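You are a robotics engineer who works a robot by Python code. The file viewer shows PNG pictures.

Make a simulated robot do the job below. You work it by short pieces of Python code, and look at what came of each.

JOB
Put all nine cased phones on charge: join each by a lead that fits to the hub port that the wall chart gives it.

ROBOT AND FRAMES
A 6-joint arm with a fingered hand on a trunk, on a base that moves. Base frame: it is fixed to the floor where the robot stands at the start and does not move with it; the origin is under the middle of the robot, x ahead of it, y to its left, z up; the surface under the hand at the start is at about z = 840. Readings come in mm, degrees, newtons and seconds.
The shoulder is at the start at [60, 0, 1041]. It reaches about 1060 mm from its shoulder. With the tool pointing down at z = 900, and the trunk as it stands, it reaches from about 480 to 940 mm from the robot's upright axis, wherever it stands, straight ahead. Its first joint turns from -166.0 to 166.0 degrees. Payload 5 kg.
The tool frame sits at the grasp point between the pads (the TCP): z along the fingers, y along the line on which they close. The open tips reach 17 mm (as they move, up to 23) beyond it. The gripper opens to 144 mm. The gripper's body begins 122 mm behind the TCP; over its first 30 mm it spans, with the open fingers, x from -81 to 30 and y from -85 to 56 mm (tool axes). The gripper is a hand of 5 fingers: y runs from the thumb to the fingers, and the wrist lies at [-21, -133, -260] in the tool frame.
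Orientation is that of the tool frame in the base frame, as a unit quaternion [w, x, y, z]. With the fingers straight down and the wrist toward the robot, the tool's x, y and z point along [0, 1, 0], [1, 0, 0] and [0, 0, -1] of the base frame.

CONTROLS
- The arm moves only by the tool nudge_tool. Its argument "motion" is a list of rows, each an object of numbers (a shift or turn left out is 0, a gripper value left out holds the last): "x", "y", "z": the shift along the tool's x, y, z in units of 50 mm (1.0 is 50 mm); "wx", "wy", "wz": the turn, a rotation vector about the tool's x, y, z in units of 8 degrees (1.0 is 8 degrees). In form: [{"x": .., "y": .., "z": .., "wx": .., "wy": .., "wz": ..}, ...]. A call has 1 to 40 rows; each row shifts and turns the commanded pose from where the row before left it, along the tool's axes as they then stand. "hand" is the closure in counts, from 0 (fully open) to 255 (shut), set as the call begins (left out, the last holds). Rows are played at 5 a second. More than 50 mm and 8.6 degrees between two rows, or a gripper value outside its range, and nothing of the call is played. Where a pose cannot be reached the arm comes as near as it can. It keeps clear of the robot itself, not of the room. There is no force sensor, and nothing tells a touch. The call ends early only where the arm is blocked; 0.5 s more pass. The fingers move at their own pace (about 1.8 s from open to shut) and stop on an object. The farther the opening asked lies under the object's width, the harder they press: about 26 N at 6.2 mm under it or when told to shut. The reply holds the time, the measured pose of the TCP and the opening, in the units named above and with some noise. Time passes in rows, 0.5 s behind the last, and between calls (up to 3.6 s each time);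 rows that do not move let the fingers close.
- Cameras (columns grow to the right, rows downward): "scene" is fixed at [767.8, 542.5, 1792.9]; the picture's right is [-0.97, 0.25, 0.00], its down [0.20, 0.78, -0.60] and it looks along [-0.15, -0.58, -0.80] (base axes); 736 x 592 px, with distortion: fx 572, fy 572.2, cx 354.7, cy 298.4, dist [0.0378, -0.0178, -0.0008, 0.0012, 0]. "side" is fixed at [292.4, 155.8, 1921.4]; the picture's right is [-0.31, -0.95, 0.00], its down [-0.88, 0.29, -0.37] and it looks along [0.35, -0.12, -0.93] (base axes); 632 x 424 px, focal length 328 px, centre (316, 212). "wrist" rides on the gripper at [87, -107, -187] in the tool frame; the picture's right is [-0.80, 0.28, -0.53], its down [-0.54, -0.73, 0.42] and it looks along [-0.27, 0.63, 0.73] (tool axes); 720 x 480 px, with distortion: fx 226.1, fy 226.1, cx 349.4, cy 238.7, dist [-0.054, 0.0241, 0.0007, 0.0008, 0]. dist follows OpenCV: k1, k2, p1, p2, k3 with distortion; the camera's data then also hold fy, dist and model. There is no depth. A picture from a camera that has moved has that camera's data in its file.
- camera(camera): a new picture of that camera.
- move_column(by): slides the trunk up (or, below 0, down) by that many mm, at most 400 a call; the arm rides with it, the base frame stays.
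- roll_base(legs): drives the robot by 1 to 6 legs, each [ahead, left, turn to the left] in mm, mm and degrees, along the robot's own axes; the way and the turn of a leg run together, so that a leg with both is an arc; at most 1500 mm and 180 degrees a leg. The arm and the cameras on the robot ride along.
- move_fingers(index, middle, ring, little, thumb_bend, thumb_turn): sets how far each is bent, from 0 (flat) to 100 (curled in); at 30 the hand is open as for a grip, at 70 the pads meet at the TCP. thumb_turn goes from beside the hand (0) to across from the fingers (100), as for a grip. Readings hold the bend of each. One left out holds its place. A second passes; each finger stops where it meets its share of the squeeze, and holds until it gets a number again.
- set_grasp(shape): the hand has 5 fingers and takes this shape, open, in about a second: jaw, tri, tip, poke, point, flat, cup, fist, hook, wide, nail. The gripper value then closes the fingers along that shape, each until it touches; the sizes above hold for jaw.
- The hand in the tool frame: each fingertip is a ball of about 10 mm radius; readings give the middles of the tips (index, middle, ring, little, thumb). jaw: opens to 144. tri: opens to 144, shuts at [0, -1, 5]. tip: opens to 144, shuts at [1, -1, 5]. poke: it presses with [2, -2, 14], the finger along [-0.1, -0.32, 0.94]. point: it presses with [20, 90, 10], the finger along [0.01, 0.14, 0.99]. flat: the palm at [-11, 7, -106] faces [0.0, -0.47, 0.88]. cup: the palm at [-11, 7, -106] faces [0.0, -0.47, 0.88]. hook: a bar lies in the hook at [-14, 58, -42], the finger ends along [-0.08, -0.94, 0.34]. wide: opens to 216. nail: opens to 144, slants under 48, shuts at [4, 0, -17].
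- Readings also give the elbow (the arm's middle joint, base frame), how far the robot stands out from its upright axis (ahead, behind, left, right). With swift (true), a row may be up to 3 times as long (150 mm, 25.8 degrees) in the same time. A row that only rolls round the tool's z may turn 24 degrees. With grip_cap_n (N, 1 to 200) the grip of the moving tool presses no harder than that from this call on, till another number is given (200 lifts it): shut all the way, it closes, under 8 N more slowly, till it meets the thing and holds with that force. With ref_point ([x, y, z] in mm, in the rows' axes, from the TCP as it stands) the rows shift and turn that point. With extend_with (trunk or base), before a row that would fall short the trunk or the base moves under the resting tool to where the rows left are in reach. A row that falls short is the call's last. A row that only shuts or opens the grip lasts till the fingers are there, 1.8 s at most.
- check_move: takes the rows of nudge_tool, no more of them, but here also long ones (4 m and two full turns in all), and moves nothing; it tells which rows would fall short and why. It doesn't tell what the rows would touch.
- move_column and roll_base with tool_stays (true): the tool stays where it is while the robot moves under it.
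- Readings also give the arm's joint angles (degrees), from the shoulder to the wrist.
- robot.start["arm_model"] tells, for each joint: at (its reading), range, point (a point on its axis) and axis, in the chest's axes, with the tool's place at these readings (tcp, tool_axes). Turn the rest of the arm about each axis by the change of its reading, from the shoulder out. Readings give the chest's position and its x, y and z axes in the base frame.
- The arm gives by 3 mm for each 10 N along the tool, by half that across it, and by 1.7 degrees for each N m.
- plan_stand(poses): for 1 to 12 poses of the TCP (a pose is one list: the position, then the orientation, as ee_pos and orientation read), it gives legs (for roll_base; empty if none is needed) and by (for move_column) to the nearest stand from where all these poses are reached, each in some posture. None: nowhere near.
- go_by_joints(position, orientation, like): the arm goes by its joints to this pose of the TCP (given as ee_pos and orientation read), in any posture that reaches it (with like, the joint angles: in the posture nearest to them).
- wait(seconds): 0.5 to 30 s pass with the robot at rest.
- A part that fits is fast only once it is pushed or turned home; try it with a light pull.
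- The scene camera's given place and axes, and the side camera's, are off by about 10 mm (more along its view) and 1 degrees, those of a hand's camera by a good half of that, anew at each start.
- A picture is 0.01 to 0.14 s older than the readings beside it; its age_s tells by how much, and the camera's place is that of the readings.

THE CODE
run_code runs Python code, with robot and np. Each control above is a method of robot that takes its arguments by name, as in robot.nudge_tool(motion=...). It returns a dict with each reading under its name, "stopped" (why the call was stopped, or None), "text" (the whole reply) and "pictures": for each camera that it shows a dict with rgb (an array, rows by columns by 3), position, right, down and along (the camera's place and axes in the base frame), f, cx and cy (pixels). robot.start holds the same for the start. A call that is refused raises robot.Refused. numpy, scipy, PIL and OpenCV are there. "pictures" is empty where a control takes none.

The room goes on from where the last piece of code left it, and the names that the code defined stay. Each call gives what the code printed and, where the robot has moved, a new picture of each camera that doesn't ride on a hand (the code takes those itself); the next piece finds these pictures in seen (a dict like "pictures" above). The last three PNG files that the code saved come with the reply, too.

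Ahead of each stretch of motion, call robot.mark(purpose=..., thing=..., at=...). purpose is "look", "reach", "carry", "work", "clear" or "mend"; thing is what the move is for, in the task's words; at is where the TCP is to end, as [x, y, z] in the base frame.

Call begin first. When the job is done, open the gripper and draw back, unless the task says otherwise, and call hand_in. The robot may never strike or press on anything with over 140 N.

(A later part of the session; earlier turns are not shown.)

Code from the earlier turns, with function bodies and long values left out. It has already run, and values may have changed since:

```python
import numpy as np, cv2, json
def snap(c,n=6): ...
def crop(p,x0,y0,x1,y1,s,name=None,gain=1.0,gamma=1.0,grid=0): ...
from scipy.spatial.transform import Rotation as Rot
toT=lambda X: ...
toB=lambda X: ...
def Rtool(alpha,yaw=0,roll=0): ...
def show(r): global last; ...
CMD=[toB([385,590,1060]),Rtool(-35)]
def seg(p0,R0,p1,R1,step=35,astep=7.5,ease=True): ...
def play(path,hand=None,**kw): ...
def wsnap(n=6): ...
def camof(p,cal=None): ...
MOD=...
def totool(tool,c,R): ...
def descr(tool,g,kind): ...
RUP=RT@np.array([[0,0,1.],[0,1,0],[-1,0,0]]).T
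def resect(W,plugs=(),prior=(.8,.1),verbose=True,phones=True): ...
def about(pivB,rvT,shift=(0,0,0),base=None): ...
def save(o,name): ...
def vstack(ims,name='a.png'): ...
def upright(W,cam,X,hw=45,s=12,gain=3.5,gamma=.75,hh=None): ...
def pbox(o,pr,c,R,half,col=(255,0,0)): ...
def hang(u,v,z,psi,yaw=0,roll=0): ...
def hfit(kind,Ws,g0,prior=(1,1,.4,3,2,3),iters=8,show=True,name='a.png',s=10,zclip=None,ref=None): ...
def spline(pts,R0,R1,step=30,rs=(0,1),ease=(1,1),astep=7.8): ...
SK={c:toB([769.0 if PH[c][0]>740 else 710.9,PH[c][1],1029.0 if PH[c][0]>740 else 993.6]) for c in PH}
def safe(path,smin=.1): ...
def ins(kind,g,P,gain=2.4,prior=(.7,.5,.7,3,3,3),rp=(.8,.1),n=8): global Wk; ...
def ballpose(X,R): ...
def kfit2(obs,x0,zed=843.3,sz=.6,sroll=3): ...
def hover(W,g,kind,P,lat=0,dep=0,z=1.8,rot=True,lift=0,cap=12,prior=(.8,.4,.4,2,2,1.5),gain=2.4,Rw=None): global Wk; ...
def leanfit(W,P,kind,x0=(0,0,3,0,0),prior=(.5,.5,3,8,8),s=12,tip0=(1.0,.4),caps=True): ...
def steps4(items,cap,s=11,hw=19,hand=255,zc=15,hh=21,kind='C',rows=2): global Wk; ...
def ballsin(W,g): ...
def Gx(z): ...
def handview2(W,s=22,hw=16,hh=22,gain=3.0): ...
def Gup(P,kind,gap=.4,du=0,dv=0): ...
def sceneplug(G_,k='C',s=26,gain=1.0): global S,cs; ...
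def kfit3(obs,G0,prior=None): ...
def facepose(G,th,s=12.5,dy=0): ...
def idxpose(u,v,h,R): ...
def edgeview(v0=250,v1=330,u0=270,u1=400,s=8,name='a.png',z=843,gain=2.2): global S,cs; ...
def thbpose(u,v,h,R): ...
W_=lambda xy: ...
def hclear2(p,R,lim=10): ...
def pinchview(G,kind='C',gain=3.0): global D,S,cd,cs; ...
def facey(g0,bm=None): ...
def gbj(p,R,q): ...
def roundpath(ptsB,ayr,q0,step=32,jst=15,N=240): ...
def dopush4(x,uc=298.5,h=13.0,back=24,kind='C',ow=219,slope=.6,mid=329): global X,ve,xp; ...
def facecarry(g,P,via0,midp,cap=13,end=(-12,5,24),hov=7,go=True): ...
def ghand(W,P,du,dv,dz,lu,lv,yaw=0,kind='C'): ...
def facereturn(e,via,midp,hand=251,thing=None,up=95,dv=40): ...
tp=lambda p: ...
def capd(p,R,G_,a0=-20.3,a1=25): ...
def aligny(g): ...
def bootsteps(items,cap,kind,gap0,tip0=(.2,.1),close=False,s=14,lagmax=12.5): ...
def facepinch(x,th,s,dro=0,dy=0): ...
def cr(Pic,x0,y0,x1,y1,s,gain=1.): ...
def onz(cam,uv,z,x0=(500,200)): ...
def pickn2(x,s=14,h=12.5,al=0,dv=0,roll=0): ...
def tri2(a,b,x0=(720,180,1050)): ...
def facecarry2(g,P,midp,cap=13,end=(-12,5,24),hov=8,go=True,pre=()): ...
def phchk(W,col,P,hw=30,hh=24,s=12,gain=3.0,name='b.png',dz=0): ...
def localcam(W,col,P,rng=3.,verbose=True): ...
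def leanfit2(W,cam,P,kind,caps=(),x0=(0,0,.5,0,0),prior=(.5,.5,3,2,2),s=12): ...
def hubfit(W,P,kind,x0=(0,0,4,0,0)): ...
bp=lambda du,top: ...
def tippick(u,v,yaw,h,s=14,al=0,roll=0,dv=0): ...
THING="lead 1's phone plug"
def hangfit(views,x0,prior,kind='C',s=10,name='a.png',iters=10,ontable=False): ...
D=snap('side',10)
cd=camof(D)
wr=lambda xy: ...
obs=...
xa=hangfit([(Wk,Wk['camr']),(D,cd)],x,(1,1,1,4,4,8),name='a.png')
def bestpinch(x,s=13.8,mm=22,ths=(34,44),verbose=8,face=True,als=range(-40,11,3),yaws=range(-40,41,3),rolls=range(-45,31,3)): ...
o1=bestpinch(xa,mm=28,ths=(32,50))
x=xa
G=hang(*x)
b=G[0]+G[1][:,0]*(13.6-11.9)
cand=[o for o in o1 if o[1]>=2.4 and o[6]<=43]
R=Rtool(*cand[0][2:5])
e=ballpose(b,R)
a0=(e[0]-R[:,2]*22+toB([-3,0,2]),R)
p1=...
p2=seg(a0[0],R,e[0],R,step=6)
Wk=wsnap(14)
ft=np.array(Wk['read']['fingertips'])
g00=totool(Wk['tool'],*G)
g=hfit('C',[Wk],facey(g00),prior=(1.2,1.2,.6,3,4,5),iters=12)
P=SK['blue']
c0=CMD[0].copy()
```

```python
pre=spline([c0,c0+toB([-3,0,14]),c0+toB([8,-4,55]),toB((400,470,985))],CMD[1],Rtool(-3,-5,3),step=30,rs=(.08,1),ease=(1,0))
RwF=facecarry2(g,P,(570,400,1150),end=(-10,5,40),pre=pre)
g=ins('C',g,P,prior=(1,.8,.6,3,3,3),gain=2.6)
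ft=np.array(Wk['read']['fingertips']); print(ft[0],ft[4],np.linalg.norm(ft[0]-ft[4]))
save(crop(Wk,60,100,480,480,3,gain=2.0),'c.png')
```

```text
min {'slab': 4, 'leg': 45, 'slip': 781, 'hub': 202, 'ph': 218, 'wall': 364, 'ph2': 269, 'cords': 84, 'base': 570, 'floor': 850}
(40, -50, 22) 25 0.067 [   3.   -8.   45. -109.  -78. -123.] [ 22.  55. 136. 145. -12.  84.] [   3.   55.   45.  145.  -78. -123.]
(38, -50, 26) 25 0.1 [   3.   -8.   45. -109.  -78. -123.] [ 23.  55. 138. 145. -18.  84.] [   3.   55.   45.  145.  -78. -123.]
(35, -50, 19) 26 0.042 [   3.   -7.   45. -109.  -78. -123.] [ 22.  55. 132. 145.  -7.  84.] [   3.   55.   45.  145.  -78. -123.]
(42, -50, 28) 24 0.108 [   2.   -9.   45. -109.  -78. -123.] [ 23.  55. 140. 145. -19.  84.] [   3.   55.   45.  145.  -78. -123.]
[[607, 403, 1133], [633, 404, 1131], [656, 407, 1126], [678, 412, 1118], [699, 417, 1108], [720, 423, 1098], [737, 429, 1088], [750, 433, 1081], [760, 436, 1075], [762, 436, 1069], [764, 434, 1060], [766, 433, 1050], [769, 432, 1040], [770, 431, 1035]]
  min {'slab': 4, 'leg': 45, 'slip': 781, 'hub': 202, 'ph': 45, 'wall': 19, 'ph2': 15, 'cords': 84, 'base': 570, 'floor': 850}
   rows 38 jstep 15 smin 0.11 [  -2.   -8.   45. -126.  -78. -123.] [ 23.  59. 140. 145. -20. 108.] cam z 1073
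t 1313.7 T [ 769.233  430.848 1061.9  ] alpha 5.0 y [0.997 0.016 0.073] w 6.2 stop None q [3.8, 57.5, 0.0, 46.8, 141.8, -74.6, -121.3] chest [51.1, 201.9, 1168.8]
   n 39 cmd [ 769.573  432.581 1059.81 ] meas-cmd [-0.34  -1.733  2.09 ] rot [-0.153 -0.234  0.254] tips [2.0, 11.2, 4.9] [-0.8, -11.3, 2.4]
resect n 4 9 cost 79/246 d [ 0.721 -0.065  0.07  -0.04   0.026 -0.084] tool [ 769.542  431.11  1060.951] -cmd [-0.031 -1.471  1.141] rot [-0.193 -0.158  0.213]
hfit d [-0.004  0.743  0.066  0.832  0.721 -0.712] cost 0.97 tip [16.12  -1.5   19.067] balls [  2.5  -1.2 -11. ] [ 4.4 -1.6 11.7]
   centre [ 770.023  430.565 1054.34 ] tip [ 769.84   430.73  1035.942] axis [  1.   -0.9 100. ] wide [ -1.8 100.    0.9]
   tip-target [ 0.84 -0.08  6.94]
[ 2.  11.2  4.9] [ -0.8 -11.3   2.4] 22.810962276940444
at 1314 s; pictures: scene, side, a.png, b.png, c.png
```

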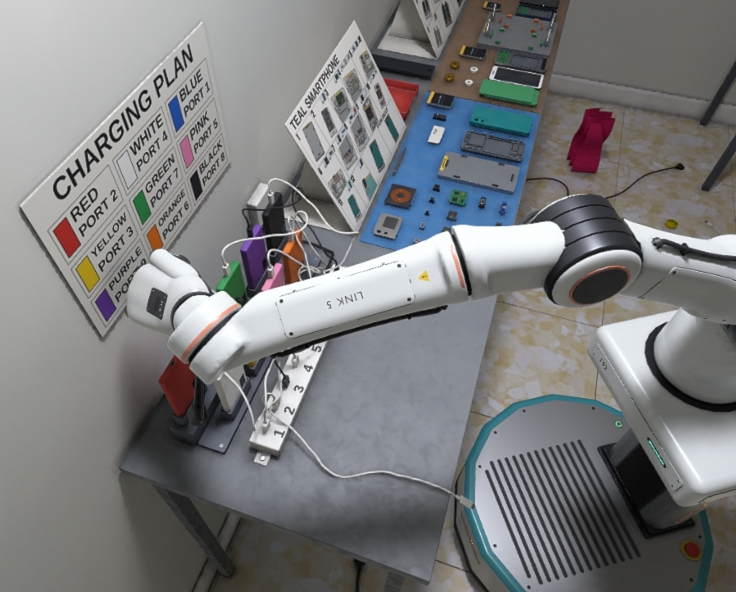

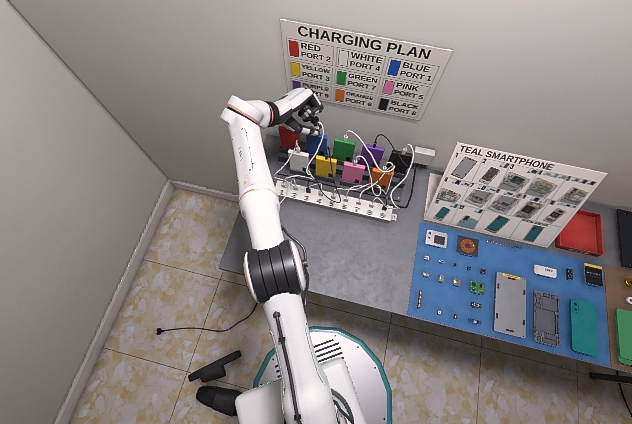

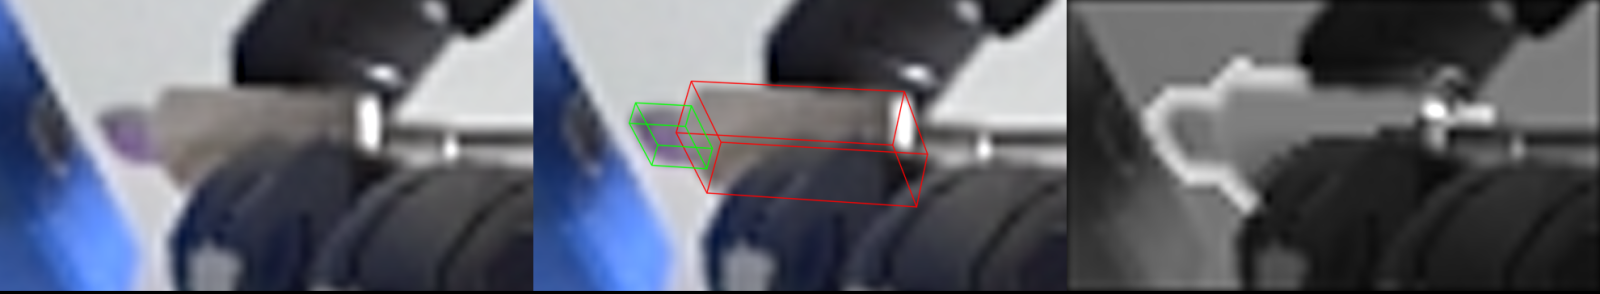

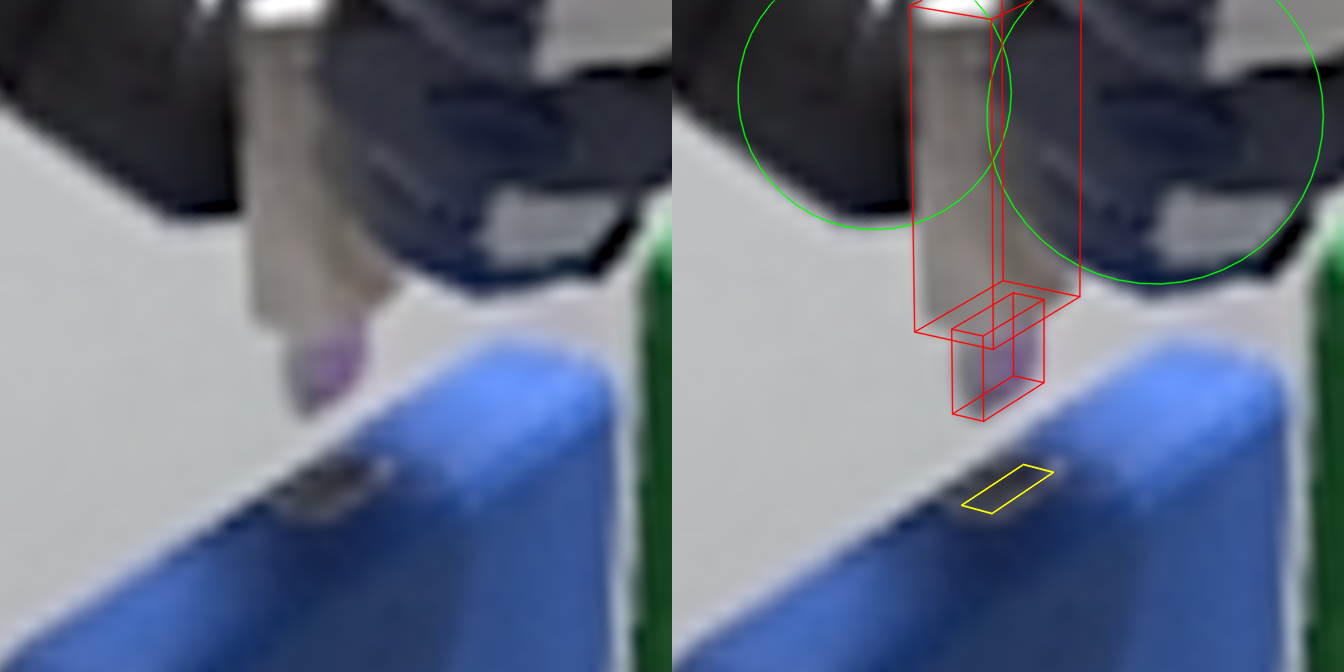

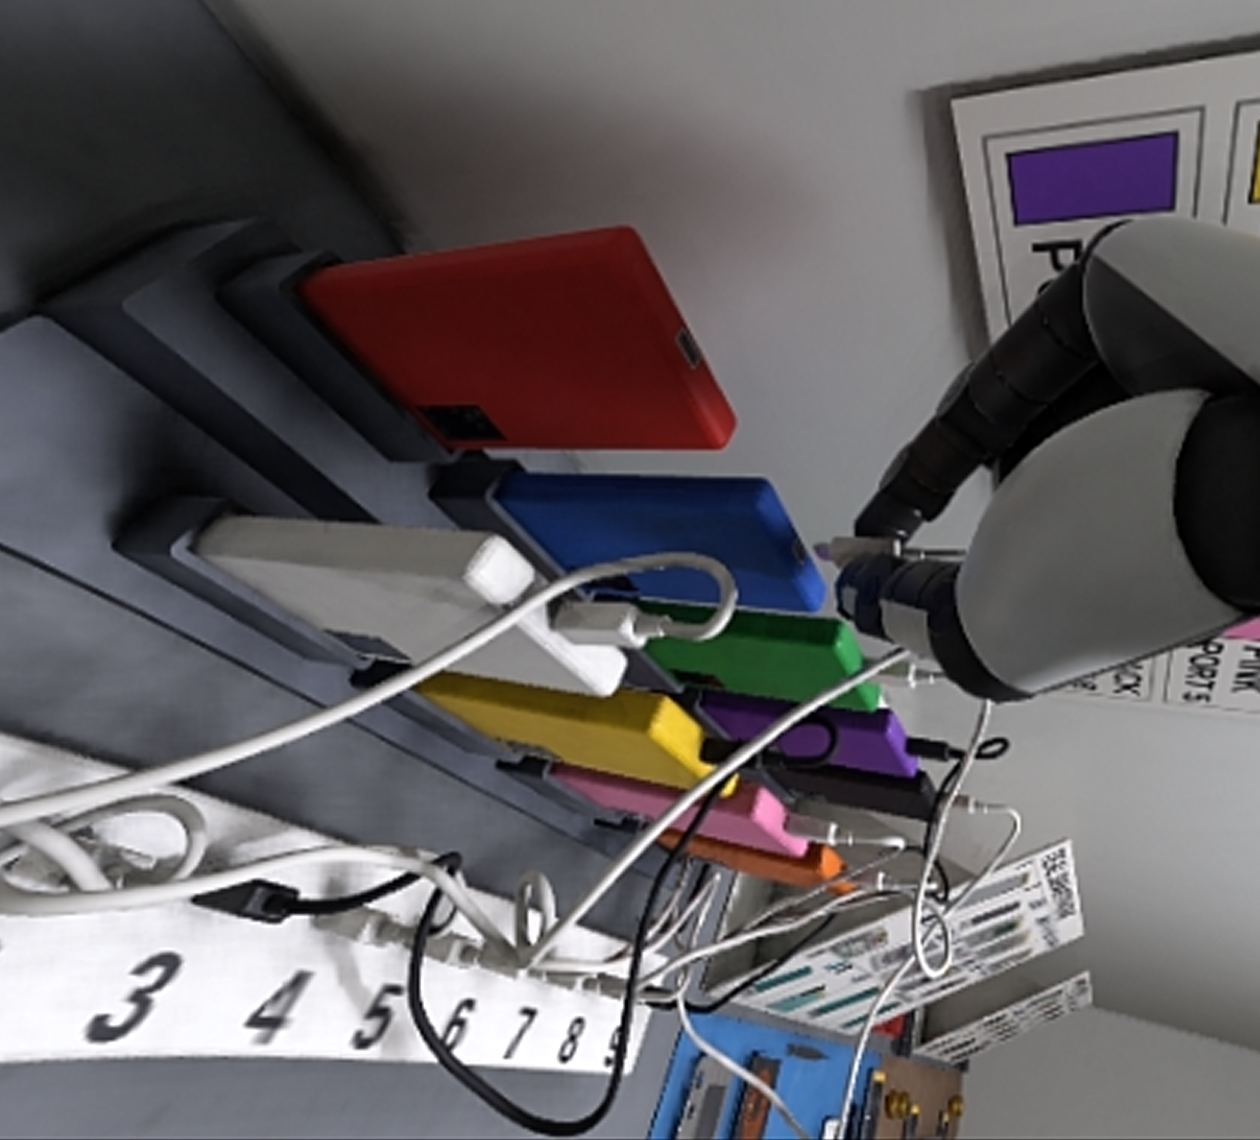

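```python
Wb=Wk
g=hover(Wk,g,'C',P,z=2.3,cap=13,Rw=RwF,prior=(.5,.3,.3,1,1.5,1.5),gain=2.6)
w_=leanfit(Wk,SK['white'],'C',x0=(0,0,.5,0,0),tip0=(0,0),prior=(.5,.5,3,3,3),caps=False,s=10)
im,pr,sc=upright(Wk,Wk['camr'],SK['white']+[0,0,12],hw=20,hh=22,s=18,gain=2.2); o=im.copy(); m=MOD['C']; pbox(o,pr,SK['white']+[0,0,m[0]],RUP,m[:3],(255,0,0)); save(np.hstack([im,o]),'b.png')
```

```text
rows 3 jstep 2 smin 0.19 [   3.   59.   45.  142.  -77. -121.] [   4.   59.   45.  142.  -76. -120.] cam z 1129
t 1314.7 T [ 768.186  433.387 1056.2  ] alpha 4.3 y [0.997 0.001 0.073] w 6.6 stop None q [3.4, 58.8, 0.0, 45.3, 142.1, -76.3, -120.2] chest [51.2, 201.9, 1168.8]
   n 3 cmd [ 768.494  432.898 1055.159] meas-cmd [-0.308  0.489  1.041] rot [-0.141  0.305  0.421] tips [2.5, 11.0, 5.4] [1.3, -11.7, 2.5]
resect n 4 9 cost 79/245 d [-0.363  0.146  0.933 -0.016  0.09  -0.058] tool [ 768.189  432.53  1056.815] -cmd [-0.305 -0.367  1.656] rot [-0.169  0.342  0.247]
hfit d [-0.003  0.153 -0.341 -0.331 -0.544 -0.724] cost 1.27 tip [16.438 -0.986 18.843] balls [  1.7  -1.2 -10.6] [ 3.  -0.2 12.3]
   centre [ 769.01   432.074 1050.204] tip [ 769.027  432.315 1031.805] axis [ -0.1  -1.3 100. ] wide [  0.5 100.    1.3]
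   tip-target [0.03 1.5  2.81] lat -0.82 dep -1.25 w 6.6
tip 0.13 0.28 gap -0.54 lean u 3.6 v 0.7 cost 2.49
at 1315 s; pictures: scene, side, a.png, b.png
```

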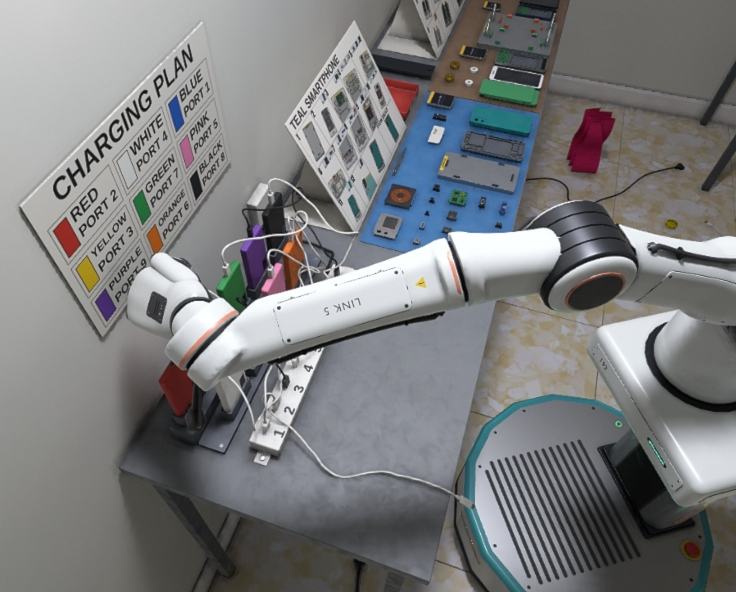

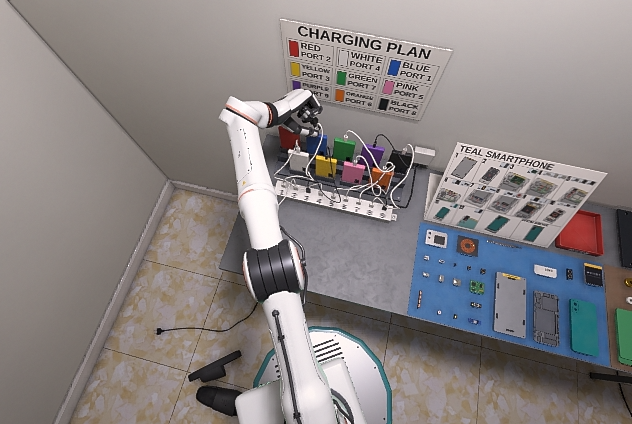

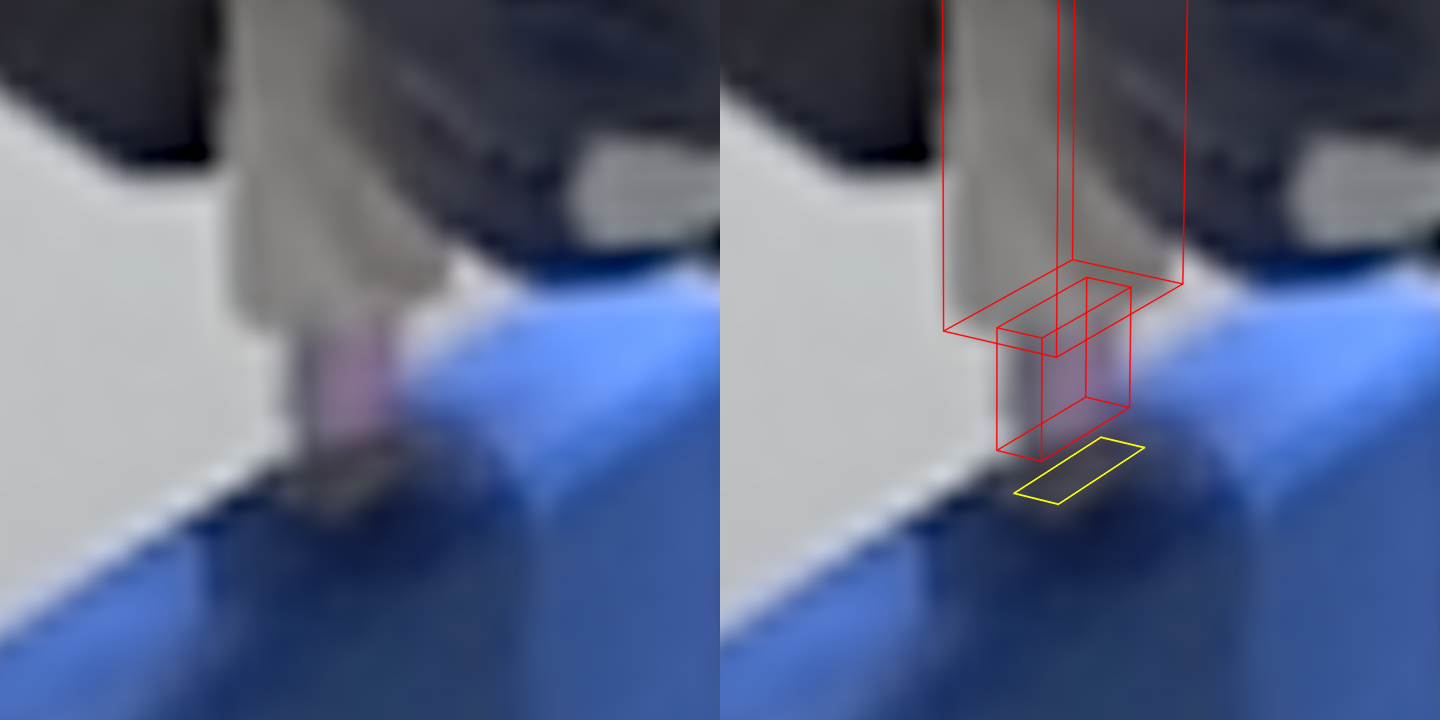

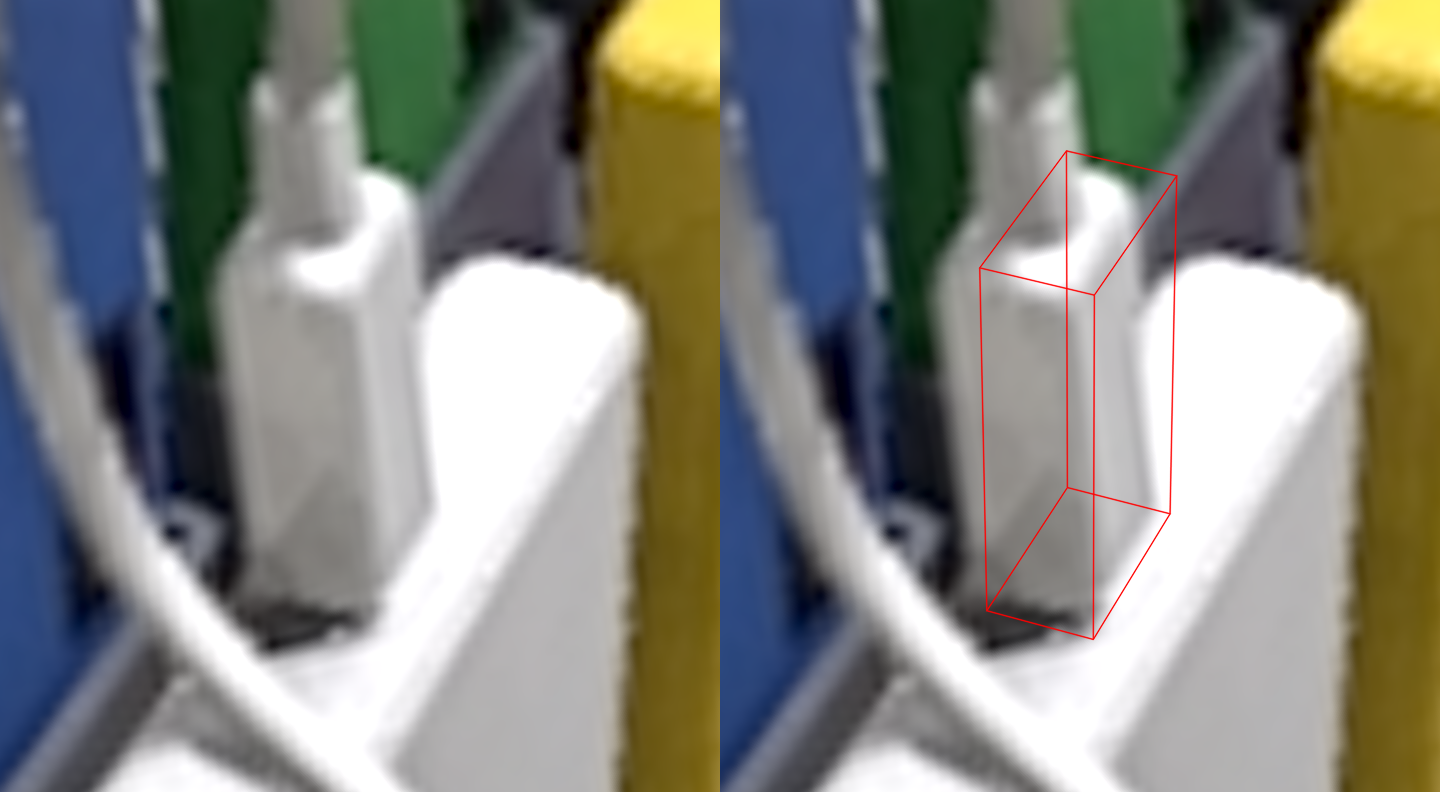

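```python
p0,R0=CMD[0].copy(),CMD[1].copy(); piv=P.copy()
robot.mark(purpose='work',thing=THING,at=list(p0+[0,0,-10]))
steps4([((-.1,-1.4,-1.2),(0,0,0)),((-.1,-1.4,-3.5),(0,0,0)),((-.1,-1.4,-6),(0,0,0))],13)
```

```text
(-0.1, -1.4, -1.2) (0, 0, 0) t 1315.2 z 1055.4 lag [-0.3 -1.1  1.5] w 6.7 [ 2.5 11.   5.4] [  1.3 -11.7   2.5] balls [10.5 -2.2 21.5] [-12.4  -1.1  22.8]
(-0.1, -1.4, -3.5) (0, 0, 0) t 1315.8 z 1054.2 lag [-0.2 -0.6  2.5] w 6.7 [ 2.5 11.   5.4] [  1.3 -11.7   2.5] balls [10.6 -1.6 20.3] [-12.3  -0.5  21.6]
(-0.1, -1.4, -6) (0, 0, 0) t 1316.3 z 1052.6 lag [ 0.3 -0.9  3.4] w 6.8 [ 2.5 11.   5.4] [  1.1 -11.    2.2] balls [11.1 -2.  18.7] [-11.1  -0.9  20.4]
at 1316 s; pictures: scene, side, a.png
```

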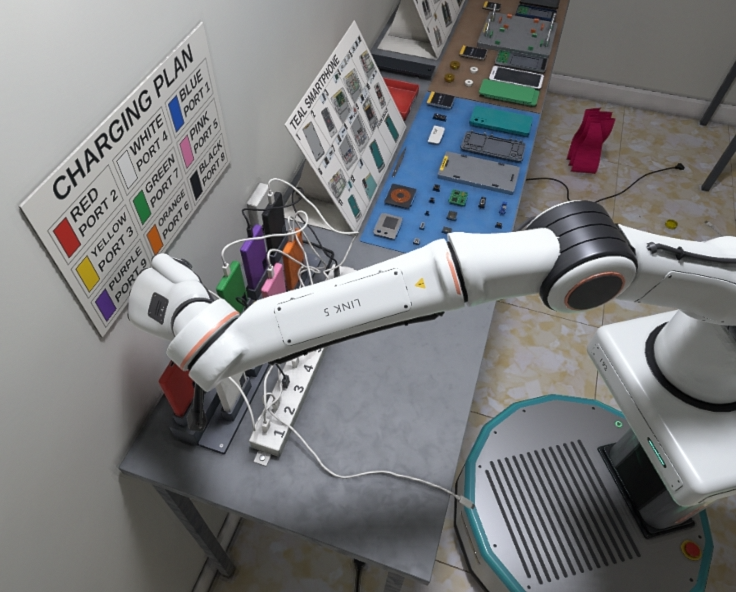

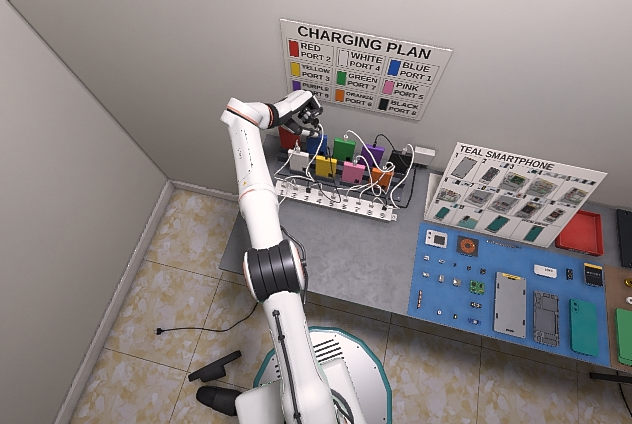

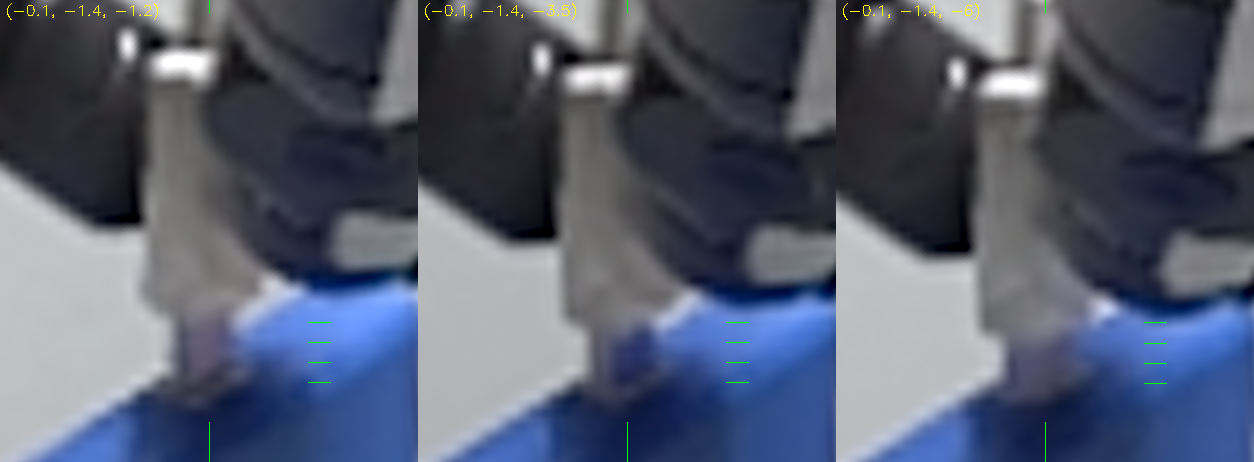

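```python
steps4([((-.8,-1.4,-8),(0,0,0)),((-1.5,-1.4,-9.6),(0,0,0)),((-1.9,-1.4,-11),(0,0,0))],14)
```

```text
(-0.8, -1.4, -8) (0, 0, 0) t 1316.8 z 1051.9 lag [ 0.2 -0.7  4.7] w 7.4 [ 1.8 11.9  5.2] [ -0.5 -11.4   3.3] balls [11.1 -2.1 18.7] [-12.3  -2.6  19.9]
(-1.5, -1.4, -9.6) (0, 0, 0) t 1317.3 z 1051.6 lag [ 0.3 -0.7  6. ] w 7.5 [ 2.8 12.   4.6] [ -0.5 -11.4   3.3] balls [10.7 -1.  18.2] [-12.9  -2.6  19.6]
(-1.9, -1.4, -11) (0, 0, 0) t 1317.9 z 1050.6 lag [ 0.4 -0.8  6.4] w 7.5 [ 2.8 12.   4.6] [ -0.5 -11.4   3.3] balls [10.4 -1.1 17.3] [-13.2  -2.7  18.6]
at 1318 s; pictures: scene, side, a.png
```

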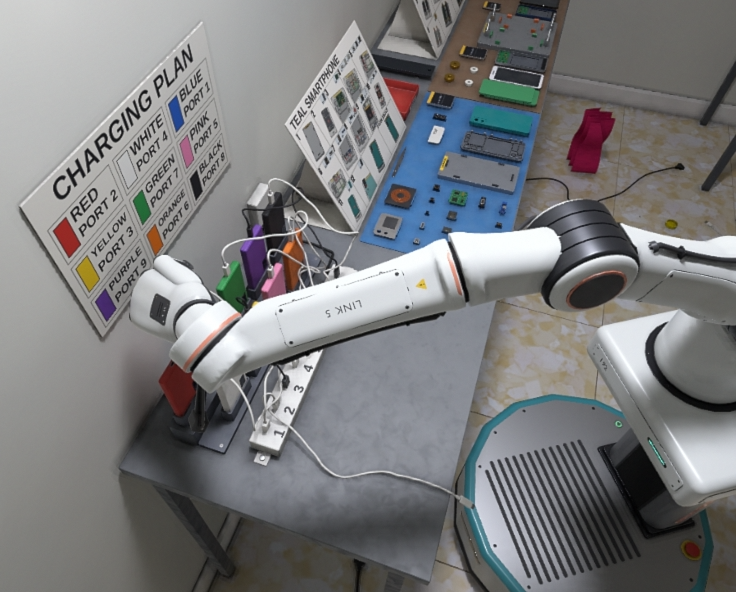

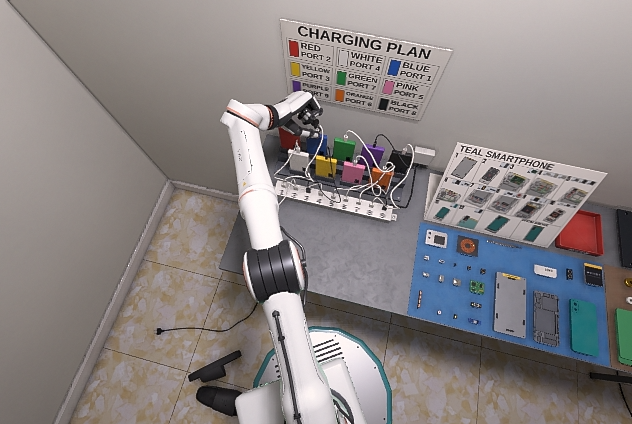

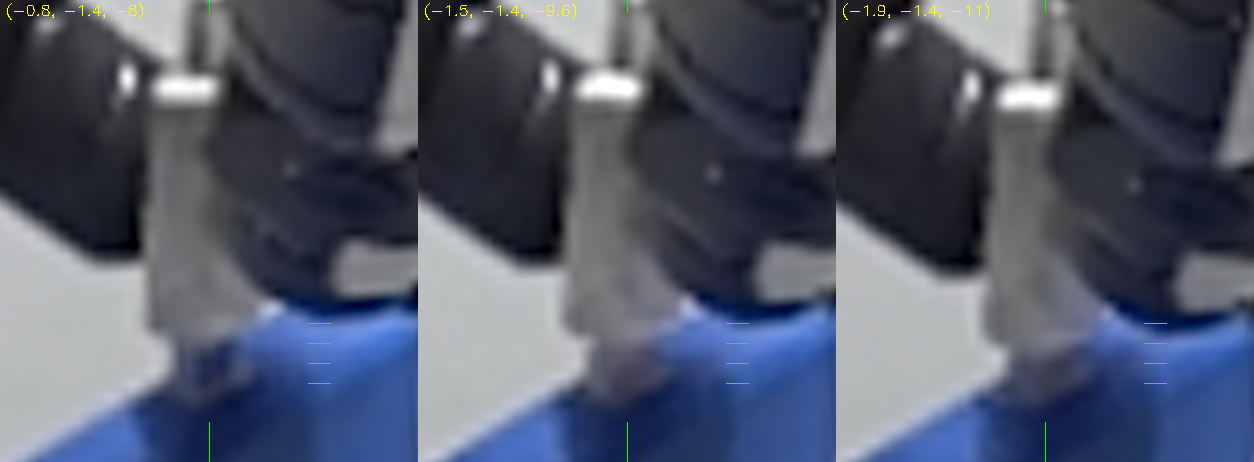

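```python
steps4([((-1.3,-.9,-12.4),(0,0,0)),((-1.1,-.7,-13.8),(0,0,0)),((-1.1,-.7,-15.2),(0,0,0))],14)
```

```text
(-1.3, -0.9, -12.4) (0, 0, 0) t 1318.4 z 1049.6 lag [ 0.5 -1.   6.8] w 7.5 [ 2.8 12.   4.6] [ -1.1 -11.    3. ] balls [11.  -0.8 16.2] [-12.2  -2.6  18.2]
(-1.1, -0.7, -13.8) (0, 0, 0) t 1318.9 z 1048.8 lag [-0.  -1.3  7.4] w 7.8 [ 2.8 12.   4.6] [ -1.1 -11.    3. ] balls [10.7 -0.9 15.5] [-12.5  -2.7  17.4]
(-1.1, -0.7, -15.2) (0, 0, 0) t 1319.6 z 1047.7 lag [ 0.3 -1.   7.8] w 7.7 [ 2.8 12.   4.6] [ -2.  -10.2   2.5] balls [11.  -0.6 14.4] [-11.5  -2.8  17.4]
at 1320 s; pictures: scene, side, a.png
```

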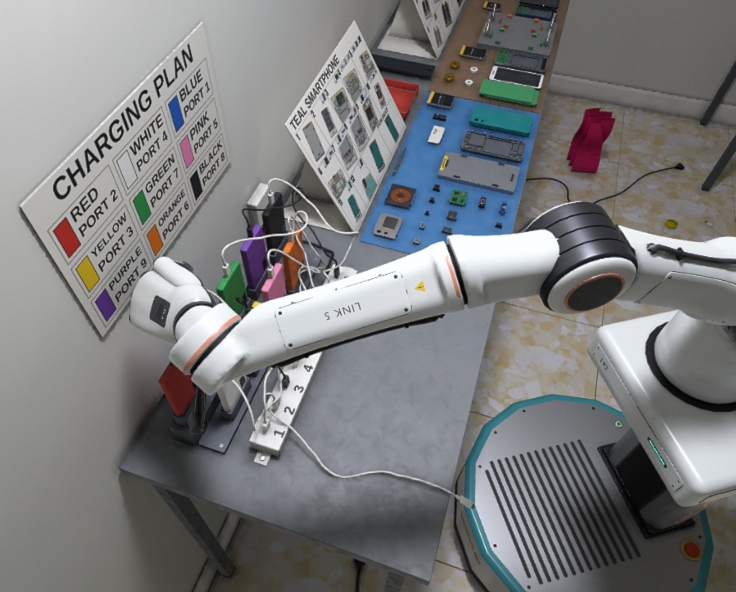

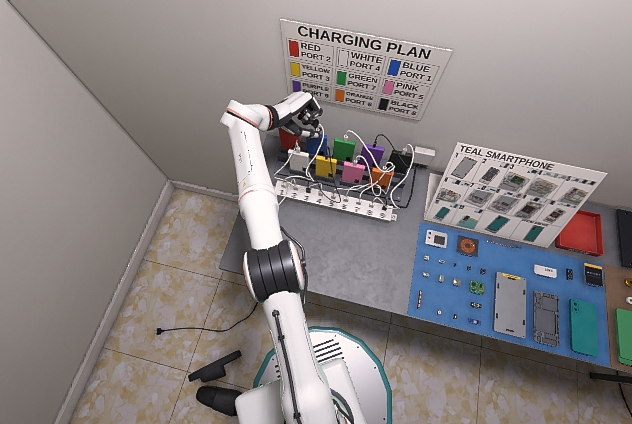

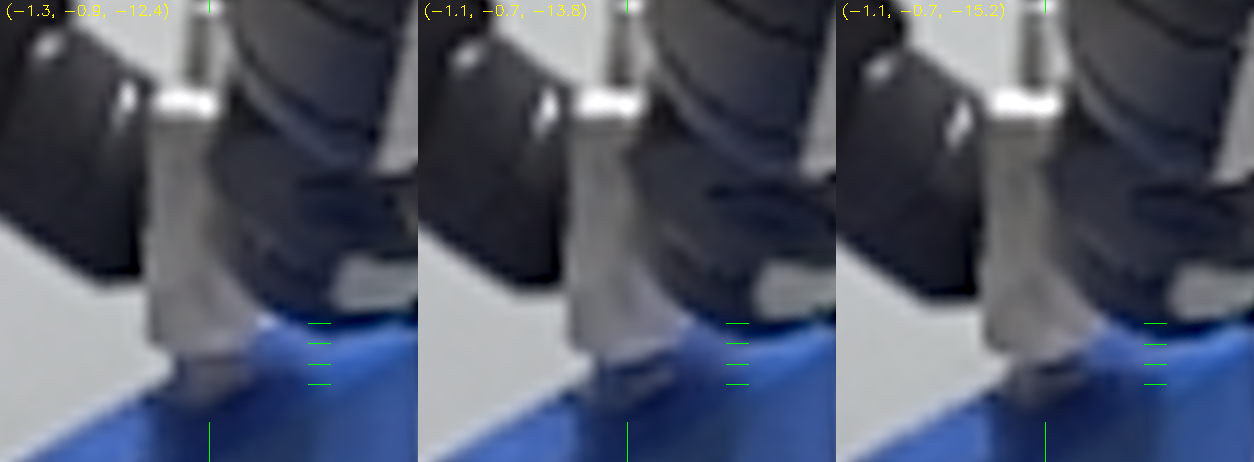

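```python
steps4([((-1.4,-.3,-16.4),(0,0,0)),((-1.6,0,-17.8),(0,0,0))],16.5)
```

```text
(-1.4, -0.3, -16.4) (0, 0, 0) t 1320.2 z 1045.6 lag [ 0.4 -0.8  6.9] w 4.6 [ 1.8 12.1  5.8] [-1.4 -9.7  2.9] balls [11.  -1.6 12.1] [-11.1  -2.   14.6]
(-1.6, 0, -17.8) (0, 0, 0) t 1320.7 z 1045.4 lag [ 0.5 -0.6  8. ] w 4.6 [ 1.8 12.1  5.8] [-1.4 -9.7  2.9] balls [10.9 -1.1 11.9] [-11.2  -1.5  14.4]
at 1321 s; pictures: scene, side, a.png
```

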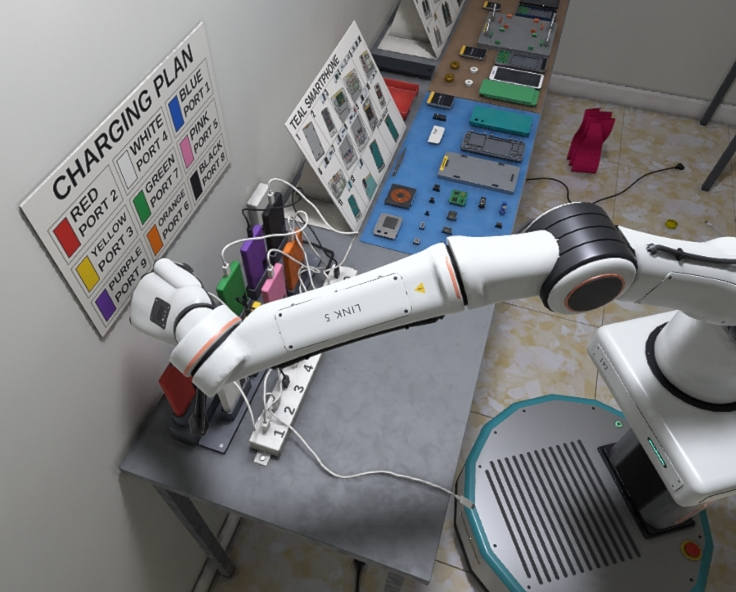

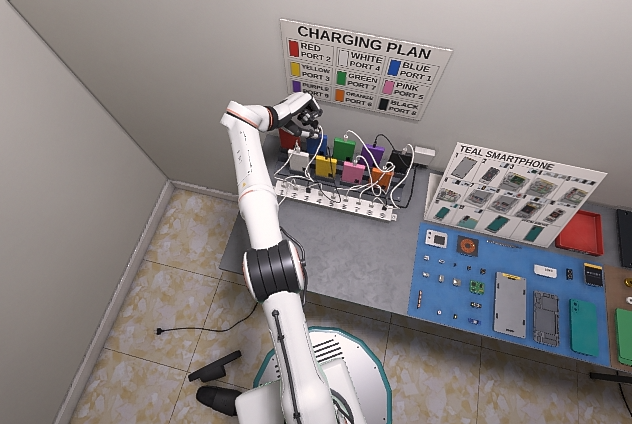

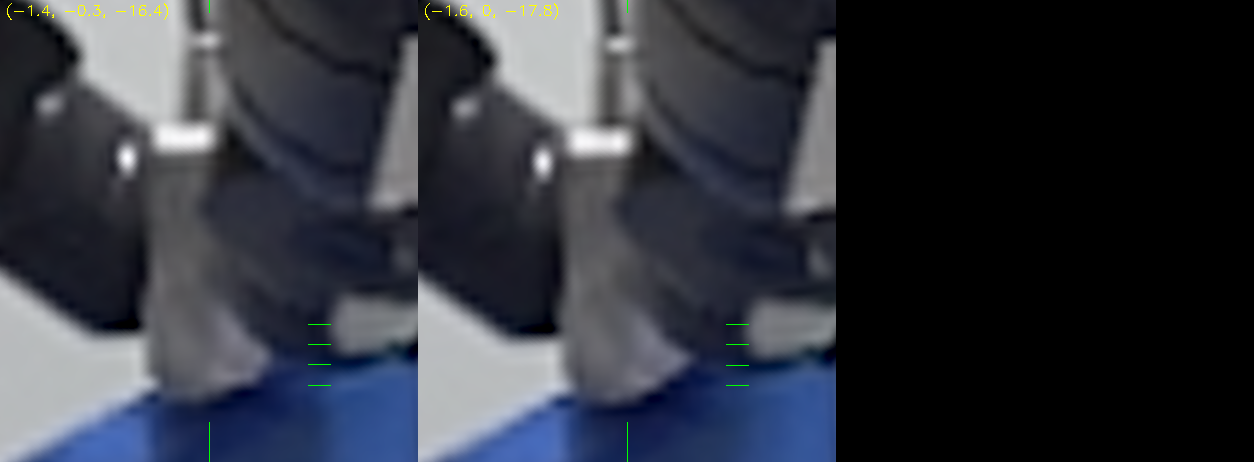

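```python
steps4([((-1.8,0,-19.8),(0,0,0))],16.5)
a=leanfit(Wk,P,'C',x0=(0,0,.5,0,0),tip0=(0,0),prior=(.3,.3,3,2,2))
pp=about(piv,(0,0,0),(-1.0,0,-11.2),(p0,R0))
robot.mark(purpose='clear',thing=THING,at=list(pp[0]))
play([pp],hand=255,grip_cap_n=12); play([pp]*2,hand=222)
Wk=wsnap(20); resect(Wk)
a=leanfit(Wk,P,'C',x0=(0,0,.5,0,0),tip0=(0,0),prior=(.3,.3,3,2,2))
w_=leanfit(Wk,SK['white'],'C',x0=(0,0,.5,0,0),tip0=(0,0),prior=(.5,.5,3,5,3),caps=False,s=10)
y_=leanfit(Wk,SK['yellow'],'B',x0=(0,0,.5,0,0),tip0=(0,0),prior=(.5,.5,3,3,3),caps=False,s=10)
vstack([a[1],w_[1],y_[1]],'b.png')
S=snap('scene',12); cs=camof(S); D=snap('side',10); cd=camof(D)
save(crop(Wk,0,180,400,480,4,gain=2.0),'c.png')
```

```text
(-1.8, 0, -19.8) (0, 0, 0) t 1321.2 z 1044.9 lag [0.5 0.1 9.5] w 4.5 [ 1.8 10.4  6.4] [ -0.9 -11.2   3.4] balls [ 9.1 -0.8 10.8] [-12.8  -0.8  13. ]
tip 0.00 0.04 gap -0.32 lean u 0.0 v 0.6 cost 1.02
t 1321.9 T [ 768.152  432.888 1046.1  ] alpha 4.3 y [0.997 0.    0.075] w 3.6 stop None q [3.4, 59.0, 0.0, 46.4, 141.2, -75.5, -119.3] chest [50.5, 202.0, 1168.9]
   n 1 cmd [ 767.494  432.898 1043.959] meas-cmd [ 0.657 -0.01   2.141] rot [-0.063  0.215  0.349] tips [1.6, 12.1, 5.3] [-0.3, -11.4, 4.0]
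t 1323.6 T [ 768.255  432.36  1045.7  ] alpha 4.2 y [ 0.997 -0.001  0.074] w 20.5 stop None q [3.4, 59.1, 0.0, 46.4, 141.3, -75.5, -119.3] chest [50.6, 202.0, 1169.1]
   n 2 cmd [ 767.494  432.898 1043.959] meas-cmd [ 0.761 -0.538  1.741] rot [0.027 0.292 0.266] tips [0.8, 19.8, 6.4] [-0.5, -19.6, 4.6]
resect n 5 9 cost 76/240 d [ 0.451  1.112  0.304 -0.041  0.08  -0.005] tool [ 766.894  432.189 1045.841] -cmd [-0.6   -0.709  1.882] rot [-0.218  0.242  0.292]
tip -0.06 0.02 gap -0.20 lean u 0.1 v -0.5 cost 2.48
tip -0.20 0.19 gap -0.11 lean u 3.8 v 1.4 cost 2.63
tip 0.02 0.00 gap 0.03 lean u 0.5 v -0.2 cost 2.75
at 1324 s; pictures: scene, side, a.png, b.png, c.png
```

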